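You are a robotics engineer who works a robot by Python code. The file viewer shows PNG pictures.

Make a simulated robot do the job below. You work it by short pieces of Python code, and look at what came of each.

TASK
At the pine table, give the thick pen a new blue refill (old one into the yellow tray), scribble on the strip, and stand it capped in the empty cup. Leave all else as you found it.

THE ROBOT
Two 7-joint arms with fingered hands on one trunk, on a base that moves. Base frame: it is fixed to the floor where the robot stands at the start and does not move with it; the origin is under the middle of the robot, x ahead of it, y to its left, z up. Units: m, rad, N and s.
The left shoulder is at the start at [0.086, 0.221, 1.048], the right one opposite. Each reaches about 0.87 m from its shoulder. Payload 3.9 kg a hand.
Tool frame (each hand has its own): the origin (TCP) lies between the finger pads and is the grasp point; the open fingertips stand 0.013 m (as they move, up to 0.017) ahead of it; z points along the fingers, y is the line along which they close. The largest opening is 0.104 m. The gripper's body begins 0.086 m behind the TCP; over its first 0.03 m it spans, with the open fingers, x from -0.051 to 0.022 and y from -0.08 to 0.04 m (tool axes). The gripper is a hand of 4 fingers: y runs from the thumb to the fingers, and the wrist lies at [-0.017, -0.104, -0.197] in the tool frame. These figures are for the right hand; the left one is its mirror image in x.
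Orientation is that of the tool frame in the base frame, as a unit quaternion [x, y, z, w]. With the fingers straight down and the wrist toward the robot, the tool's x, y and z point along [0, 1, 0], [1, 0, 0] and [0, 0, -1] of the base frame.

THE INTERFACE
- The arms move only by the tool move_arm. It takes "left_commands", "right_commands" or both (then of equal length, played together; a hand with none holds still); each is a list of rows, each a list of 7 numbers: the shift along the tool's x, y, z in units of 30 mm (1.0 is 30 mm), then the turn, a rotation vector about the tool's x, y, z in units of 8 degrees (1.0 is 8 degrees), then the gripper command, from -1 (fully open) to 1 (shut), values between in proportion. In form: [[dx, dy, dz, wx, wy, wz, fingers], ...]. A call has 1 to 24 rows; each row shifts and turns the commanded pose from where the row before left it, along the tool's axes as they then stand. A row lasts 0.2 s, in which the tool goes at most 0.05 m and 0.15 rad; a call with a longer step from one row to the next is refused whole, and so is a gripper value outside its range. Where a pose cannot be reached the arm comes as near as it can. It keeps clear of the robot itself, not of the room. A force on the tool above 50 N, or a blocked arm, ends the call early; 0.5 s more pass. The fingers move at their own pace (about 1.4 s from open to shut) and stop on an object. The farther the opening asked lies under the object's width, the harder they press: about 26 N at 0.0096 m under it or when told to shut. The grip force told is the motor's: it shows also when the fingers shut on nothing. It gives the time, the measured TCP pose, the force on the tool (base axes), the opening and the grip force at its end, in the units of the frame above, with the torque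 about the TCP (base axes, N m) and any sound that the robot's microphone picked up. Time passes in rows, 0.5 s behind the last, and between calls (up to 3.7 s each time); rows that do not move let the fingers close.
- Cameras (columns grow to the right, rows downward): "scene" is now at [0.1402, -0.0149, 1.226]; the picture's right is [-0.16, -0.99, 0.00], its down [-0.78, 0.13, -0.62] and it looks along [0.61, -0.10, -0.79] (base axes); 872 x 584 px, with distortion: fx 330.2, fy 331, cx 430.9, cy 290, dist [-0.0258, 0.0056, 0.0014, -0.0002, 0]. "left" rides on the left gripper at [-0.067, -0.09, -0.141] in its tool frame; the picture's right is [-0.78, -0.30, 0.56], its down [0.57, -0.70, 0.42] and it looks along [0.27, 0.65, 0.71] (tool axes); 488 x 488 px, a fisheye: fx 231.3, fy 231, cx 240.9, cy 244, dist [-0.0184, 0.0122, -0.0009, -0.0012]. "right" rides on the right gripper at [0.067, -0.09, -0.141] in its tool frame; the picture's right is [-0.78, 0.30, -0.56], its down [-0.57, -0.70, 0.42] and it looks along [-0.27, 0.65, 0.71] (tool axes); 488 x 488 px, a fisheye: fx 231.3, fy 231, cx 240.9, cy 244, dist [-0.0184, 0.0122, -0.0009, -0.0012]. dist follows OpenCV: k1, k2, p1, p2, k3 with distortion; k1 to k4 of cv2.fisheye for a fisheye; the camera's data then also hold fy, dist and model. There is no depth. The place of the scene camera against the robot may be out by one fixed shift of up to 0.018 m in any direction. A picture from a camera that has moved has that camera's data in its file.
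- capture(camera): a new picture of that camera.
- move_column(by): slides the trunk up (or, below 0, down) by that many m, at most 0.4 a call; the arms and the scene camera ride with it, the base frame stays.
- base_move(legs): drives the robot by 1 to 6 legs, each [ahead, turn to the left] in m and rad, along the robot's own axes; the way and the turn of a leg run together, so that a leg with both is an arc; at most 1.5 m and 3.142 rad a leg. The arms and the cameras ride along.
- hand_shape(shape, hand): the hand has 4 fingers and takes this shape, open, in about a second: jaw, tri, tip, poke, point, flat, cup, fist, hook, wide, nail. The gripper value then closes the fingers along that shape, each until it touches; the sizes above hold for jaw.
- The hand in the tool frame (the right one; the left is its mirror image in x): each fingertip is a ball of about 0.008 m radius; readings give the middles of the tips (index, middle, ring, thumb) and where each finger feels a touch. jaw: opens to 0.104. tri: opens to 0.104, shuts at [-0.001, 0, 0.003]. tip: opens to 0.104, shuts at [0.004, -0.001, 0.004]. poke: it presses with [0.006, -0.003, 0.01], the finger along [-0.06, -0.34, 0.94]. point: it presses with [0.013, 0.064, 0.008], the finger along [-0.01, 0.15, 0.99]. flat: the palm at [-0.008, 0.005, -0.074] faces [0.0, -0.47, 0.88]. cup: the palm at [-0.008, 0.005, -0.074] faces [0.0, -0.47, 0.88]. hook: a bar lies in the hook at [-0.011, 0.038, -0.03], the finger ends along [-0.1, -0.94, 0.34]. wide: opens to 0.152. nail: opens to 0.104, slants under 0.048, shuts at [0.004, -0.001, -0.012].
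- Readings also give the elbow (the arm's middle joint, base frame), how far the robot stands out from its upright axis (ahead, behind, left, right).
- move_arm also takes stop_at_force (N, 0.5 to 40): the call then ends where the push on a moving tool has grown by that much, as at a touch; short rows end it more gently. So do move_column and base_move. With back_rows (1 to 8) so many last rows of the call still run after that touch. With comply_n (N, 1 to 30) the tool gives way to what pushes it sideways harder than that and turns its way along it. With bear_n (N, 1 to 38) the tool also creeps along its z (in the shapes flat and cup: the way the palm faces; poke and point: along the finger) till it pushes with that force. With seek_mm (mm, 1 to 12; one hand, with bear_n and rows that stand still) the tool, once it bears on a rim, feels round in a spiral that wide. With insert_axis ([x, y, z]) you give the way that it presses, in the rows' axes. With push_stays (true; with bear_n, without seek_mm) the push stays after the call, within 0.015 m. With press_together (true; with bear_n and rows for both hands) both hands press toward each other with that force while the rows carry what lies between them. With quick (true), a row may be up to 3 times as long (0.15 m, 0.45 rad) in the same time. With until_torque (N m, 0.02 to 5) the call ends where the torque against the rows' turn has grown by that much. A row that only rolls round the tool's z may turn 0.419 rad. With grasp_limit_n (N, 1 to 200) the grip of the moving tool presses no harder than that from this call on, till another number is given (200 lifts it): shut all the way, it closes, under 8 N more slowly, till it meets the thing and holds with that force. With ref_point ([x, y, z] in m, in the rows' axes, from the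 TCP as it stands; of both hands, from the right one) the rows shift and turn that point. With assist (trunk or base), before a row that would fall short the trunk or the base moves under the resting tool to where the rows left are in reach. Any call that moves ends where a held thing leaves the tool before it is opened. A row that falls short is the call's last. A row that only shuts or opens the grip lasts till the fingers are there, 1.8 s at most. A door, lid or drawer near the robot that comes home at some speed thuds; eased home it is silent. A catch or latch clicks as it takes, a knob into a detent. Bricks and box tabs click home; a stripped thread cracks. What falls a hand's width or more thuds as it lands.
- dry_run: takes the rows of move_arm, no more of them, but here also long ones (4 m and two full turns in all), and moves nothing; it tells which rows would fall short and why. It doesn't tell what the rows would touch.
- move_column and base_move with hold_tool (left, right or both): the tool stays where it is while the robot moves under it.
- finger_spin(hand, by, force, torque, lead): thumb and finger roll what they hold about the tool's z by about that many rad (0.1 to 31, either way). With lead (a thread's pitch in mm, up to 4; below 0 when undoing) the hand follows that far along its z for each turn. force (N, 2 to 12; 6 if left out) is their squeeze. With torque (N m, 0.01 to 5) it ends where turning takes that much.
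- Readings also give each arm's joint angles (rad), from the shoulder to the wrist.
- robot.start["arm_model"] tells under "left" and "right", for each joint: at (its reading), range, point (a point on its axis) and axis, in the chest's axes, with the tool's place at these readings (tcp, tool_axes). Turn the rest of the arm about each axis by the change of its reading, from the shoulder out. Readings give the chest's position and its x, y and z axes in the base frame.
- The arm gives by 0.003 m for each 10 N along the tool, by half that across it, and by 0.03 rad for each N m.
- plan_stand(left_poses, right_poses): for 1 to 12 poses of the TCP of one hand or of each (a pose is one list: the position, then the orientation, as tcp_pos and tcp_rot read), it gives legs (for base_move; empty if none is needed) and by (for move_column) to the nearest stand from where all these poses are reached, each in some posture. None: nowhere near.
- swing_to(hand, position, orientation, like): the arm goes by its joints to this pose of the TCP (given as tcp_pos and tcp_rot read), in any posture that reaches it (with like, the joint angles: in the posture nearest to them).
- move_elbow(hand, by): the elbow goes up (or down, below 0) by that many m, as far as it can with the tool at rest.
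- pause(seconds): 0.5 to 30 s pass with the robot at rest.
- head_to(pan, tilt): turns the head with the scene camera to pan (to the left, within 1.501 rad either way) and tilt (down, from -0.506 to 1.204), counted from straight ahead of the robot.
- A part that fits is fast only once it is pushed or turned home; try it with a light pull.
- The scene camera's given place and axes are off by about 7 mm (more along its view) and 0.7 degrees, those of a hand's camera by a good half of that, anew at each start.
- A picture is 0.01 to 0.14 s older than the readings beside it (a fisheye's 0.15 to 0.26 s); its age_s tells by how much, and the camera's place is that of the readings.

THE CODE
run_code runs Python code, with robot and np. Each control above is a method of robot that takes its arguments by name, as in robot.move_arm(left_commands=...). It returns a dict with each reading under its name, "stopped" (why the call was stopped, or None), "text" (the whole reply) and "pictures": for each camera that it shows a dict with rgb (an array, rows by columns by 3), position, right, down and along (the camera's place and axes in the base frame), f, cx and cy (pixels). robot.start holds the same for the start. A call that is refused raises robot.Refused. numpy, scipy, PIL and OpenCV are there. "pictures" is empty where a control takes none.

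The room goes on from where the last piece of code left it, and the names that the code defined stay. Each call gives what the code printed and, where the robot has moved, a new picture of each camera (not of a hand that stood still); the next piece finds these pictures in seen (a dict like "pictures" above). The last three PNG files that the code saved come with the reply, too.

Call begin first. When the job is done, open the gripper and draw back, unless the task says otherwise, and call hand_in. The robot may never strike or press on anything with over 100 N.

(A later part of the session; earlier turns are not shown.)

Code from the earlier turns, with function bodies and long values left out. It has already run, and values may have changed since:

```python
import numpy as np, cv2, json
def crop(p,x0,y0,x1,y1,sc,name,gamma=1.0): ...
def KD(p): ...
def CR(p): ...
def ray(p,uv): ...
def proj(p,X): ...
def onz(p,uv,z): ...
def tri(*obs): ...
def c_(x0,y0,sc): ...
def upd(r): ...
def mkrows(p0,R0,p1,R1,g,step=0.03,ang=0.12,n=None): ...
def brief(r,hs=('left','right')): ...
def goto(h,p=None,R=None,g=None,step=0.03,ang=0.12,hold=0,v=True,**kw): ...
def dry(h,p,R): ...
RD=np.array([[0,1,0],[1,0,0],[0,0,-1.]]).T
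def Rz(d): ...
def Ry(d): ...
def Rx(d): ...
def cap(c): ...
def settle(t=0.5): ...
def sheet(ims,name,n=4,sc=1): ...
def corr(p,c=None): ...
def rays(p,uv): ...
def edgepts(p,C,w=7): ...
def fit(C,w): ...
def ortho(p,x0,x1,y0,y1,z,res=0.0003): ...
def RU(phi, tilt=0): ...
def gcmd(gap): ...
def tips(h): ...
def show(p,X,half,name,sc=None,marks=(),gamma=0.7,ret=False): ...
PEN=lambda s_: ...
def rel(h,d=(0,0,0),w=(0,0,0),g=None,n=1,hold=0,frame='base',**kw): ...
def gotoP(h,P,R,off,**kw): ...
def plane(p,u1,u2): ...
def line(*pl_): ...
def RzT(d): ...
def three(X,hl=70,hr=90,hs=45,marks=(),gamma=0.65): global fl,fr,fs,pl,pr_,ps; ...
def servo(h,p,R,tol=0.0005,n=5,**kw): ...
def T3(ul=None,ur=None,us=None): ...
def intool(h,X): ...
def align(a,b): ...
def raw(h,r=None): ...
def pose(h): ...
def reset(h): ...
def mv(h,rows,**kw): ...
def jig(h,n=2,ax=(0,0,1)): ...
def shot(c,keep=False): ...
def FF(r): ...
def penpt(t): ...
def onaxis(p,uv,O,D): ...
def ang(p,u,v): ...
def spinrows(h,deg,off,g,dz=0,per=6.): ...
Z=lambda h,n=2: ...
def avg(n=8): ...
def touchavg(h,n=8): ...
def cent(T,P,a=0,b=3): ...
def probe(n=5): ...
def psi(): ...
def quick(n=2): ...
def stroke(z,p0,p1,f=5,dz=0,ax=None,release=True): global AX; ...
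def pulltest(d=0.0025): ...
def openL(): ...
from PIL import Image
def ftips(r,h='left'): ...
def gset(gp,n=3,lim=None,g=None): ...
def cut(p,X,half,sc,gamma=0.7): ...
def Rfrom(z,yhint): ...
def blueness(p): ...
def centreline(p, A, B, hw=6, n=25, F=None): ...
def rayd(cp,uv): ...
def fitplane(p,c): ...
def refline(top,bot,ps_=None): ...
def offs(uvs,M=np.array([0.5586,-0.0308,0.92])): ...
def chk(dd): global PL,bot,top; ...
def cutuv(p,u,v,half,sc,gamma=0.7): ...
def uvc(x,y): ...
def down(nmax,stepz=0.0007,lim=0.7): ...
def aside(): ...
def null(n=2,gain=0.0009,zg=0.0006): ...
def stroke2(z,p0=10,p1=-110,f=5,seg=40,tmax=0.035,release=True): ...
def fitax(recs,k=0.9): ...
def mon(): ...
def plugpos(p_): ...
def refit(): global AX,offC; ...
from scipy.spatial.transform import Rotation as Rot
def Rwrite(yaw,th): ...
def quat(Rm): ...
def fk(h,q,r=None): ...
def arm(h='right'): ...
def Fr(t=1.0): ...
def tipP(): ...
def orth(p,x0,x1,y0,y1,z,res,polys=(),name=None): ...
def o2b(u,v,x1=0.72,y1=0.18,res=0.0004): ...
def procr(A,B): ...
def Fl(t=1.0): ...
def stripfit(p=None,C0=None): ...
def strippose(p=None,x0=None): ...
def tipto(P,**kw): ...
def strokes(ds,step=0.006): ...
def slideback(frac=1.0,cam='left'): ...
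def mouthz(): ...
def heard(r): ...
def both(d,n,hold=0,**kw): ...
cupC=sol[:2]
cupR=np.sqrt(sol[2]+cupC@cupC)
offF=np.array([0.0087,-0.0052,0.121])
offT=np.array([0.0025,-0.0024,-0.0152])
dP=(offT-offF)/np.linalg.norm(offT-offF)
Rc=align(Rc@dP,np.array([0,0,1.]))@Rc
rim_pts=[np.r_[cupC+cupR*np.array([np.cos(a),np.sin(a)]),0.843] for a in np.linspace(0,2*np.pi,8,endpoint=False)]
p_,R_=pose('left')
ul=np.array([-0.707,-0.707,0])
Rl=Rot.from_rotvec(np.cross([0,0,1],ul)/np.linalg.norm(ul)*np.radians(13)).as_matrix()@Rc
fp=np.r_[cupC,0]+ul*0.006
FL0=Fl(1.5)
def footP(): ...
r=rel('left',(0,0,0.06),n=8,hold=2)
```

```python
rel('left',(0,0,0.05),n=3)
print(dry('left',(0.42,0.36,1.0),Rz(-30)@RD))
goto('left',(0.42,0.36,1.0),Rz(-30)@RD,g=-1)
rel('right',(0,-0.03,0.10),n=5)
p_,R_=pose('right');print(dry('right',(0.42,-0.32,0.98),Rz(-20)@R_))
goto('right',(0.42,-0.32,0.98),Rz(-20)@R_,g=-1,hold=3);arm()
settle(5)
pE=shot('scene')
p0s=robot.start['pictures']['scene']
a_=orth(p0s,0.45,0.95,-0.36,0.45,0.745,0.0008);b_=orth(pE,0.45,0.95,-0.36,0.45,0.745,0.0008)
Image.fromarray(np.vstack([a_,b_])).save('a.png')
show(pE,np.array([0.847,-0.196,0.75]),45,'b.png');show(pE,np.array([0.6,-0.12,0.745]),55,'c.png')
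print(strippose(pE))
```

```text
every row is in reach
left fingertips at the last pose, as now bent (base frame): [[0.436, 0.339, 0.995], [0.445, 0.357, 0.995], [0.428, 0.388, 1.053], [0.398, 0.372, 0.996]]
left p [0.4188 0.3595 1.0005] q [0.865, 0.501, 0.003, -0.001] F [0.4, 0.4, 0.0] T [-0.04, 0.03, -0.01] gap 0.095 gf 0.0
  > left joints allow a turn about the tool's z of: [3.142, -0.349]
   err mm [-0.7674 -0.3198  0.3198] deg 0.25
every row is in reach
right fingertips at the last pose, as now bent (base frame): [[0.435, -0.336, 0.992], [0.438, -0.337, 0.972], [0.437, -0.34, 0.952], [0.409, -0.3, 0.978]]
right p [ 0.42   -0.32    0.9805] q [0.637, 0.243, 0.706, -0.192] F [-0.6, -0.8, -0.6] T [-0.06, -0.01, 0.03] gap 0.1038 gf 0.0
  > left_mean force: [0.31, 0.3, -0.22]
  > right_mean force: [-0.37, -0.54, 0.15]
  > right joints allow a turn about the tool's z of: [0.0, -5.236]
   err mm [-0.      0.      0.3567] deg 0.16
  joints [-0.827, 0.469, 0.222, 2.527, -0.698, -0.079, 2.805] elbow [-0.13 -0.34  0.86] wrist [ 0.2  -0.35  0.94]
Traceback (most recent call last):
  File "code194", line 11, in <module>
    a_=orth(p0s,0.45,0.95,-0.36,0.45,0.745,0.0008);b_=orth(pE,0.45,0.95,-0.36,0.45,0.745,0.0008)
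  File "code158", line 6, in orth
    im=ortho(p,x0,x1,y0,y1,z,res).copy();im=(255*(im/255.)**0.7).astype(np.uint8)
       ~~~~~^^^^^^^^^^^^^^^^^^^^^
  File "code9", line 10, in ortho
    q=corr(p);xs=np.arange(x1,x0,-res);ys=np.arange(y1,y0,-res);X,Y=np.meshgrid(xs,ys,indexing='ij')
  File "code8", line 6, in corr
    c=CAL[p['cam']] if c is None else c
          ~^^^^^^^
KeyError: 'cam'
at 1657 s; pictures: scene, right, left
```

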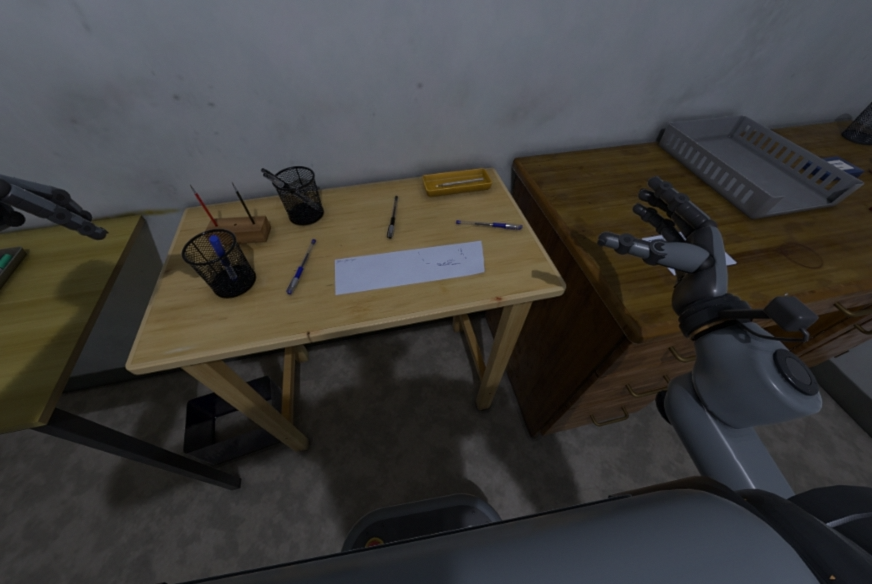

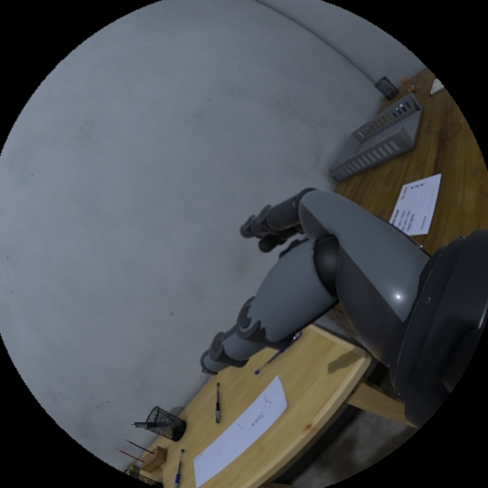

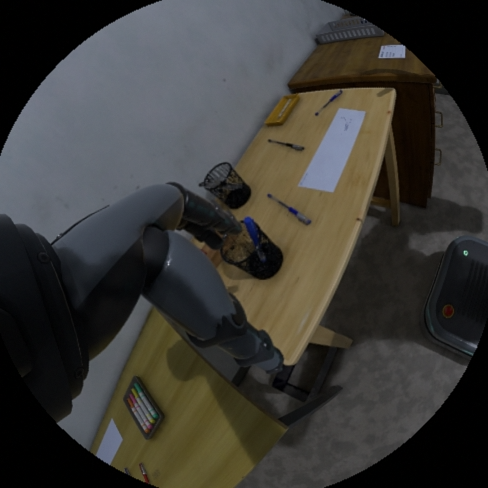

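```python
def crop(p):
    im=cv2.resize(p['rgb'][150:380,120:580],None,fx=3,fy=3,interpolation=cv2.INTER_CUBIC);return (255*(im/255.)**0.7).astype(np.uint8)
Image.fromarray(np.vstack([crop(p0s),crop(pE)])).save('a.png')
show(pE,np.array([0.847,-0.196,0.75]),45,'b.png');show(pE,np.array([0.6,-0.12,0.745]),55,'c.png')
print(strippose(pE))
```

```text
(array([-3.3,  0.3, -2. ]), np.float64(0.57))
at 1657 s; pictures: a.png, b.png, c.png
```

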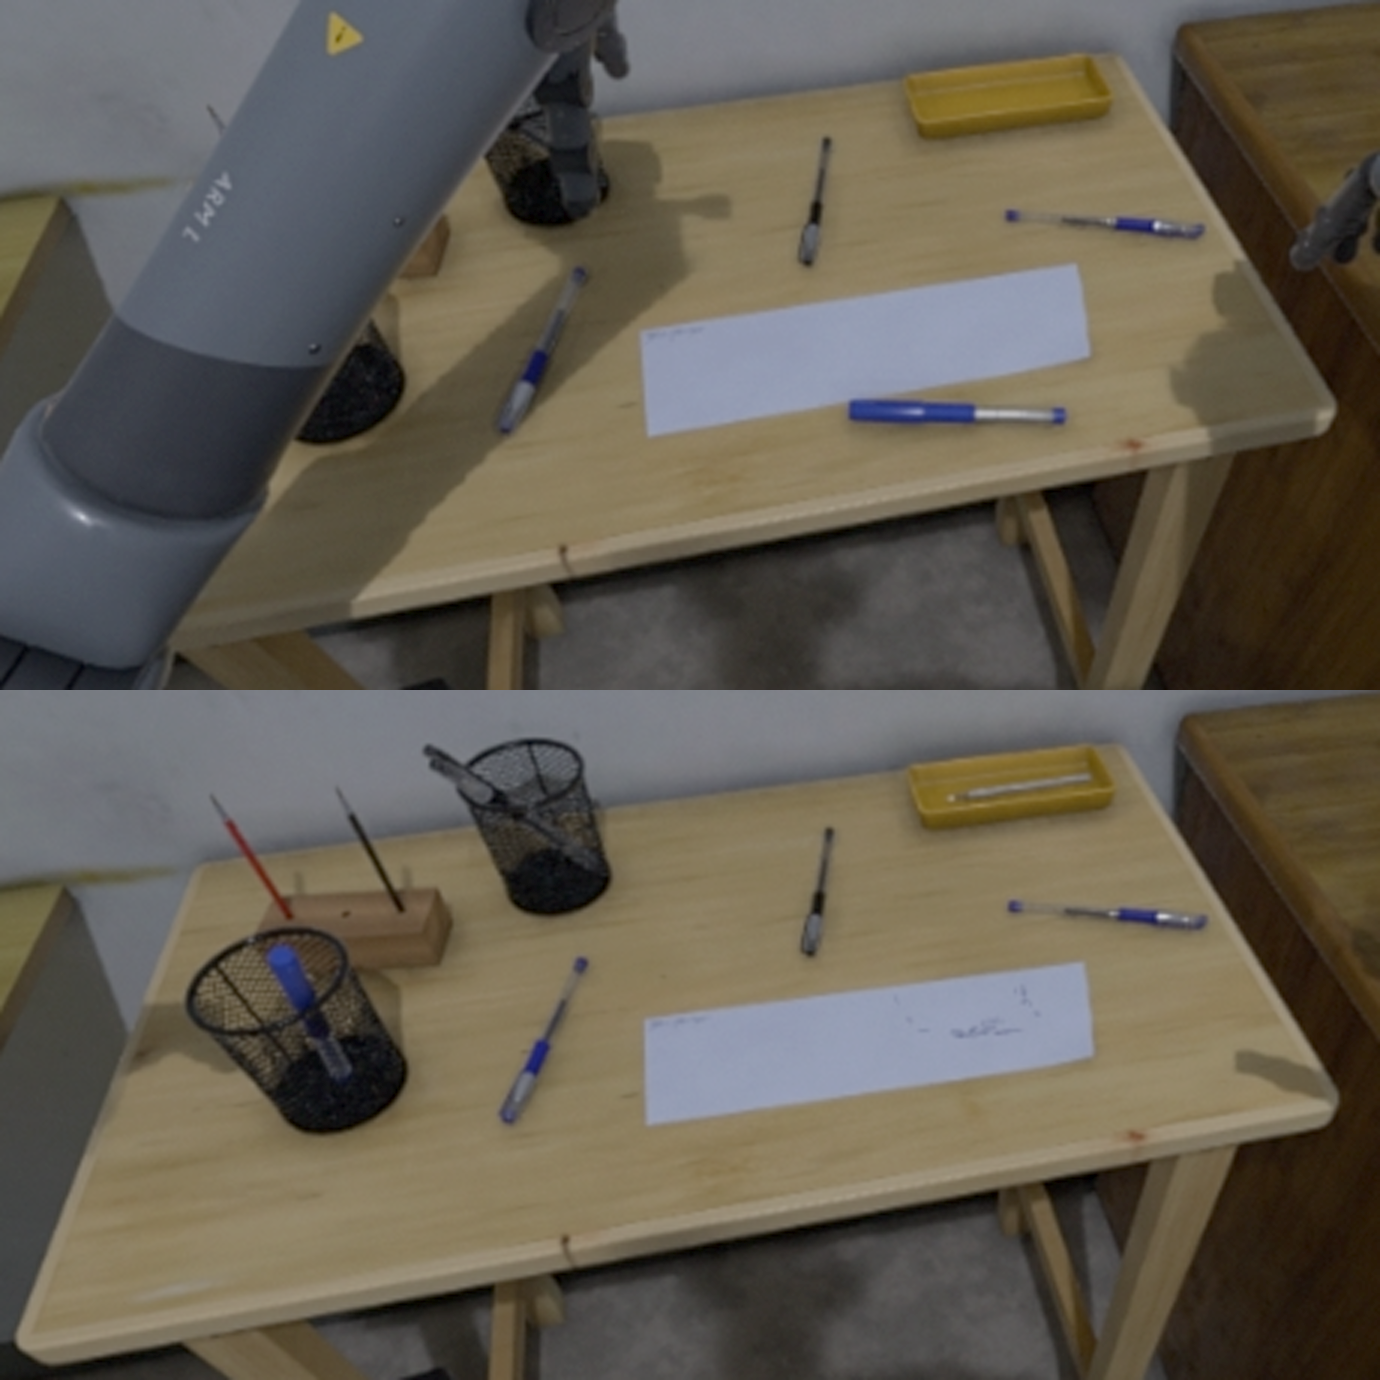

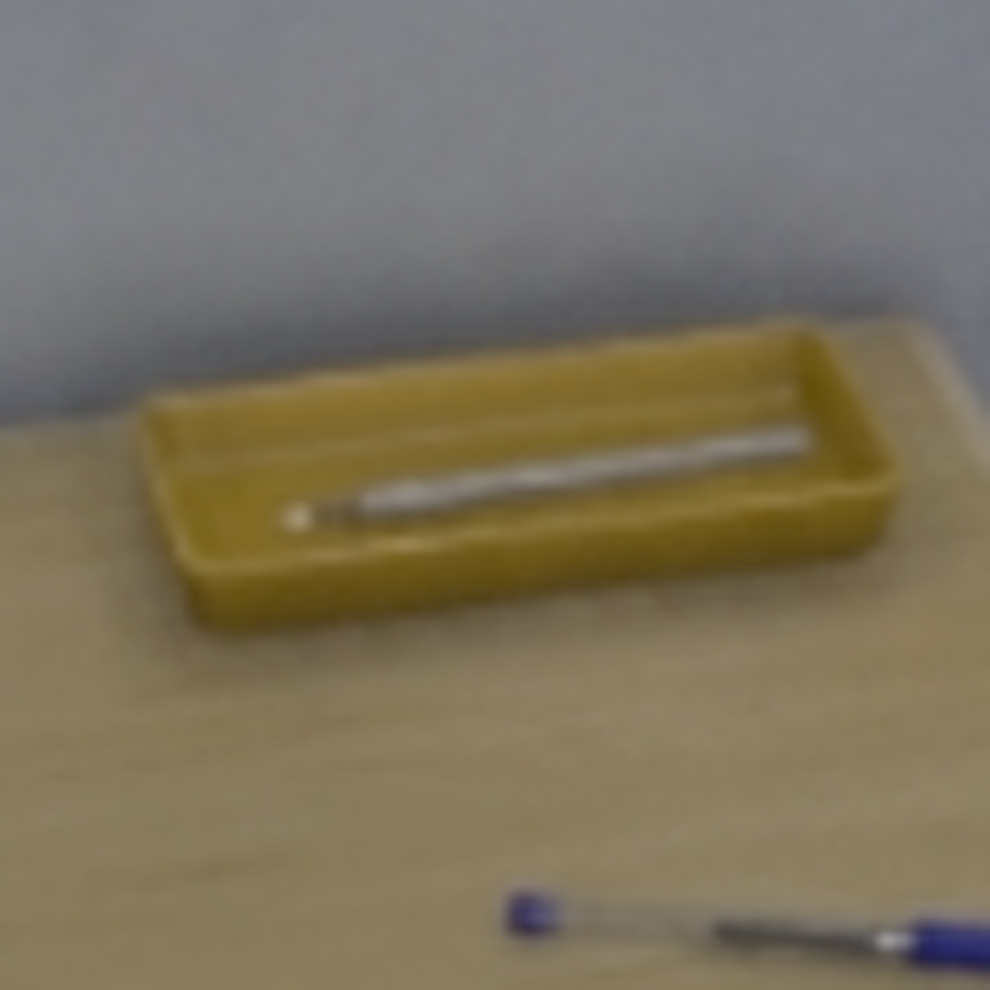

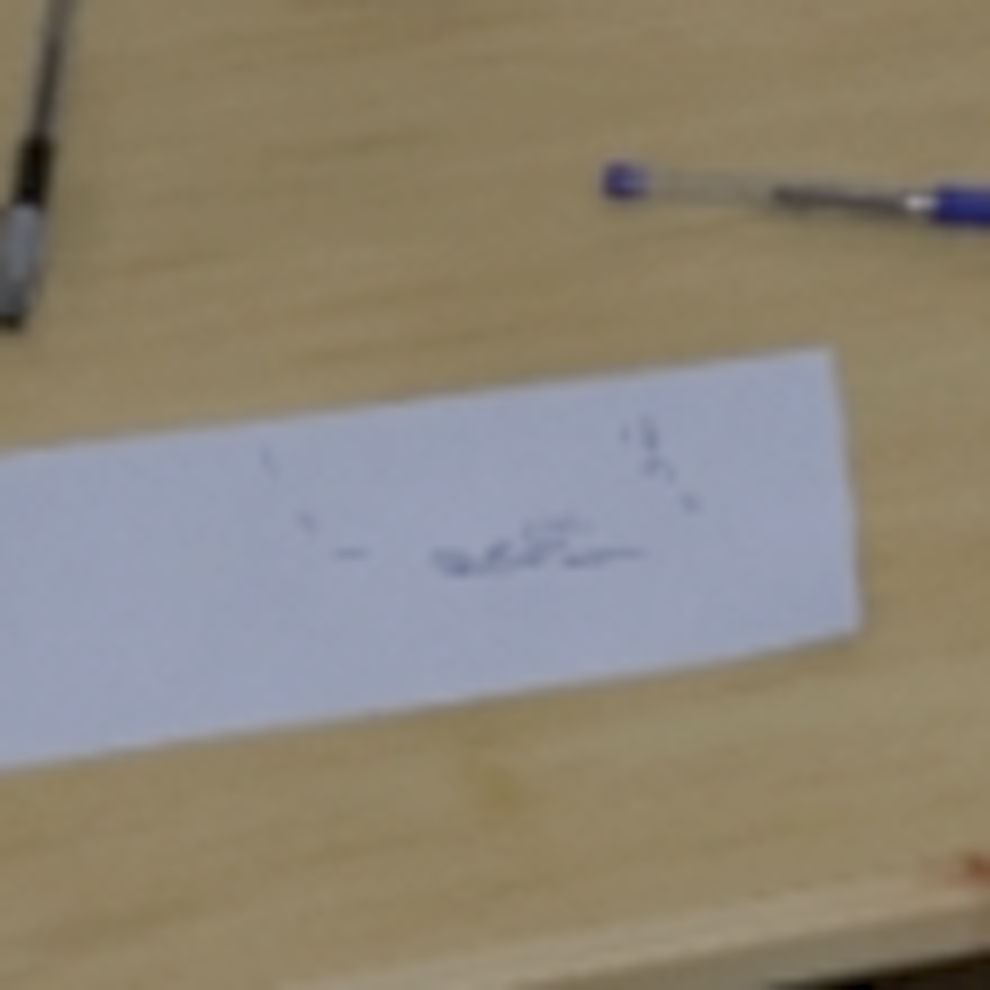

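Request:
hand_in()

```text
Handed in.
```

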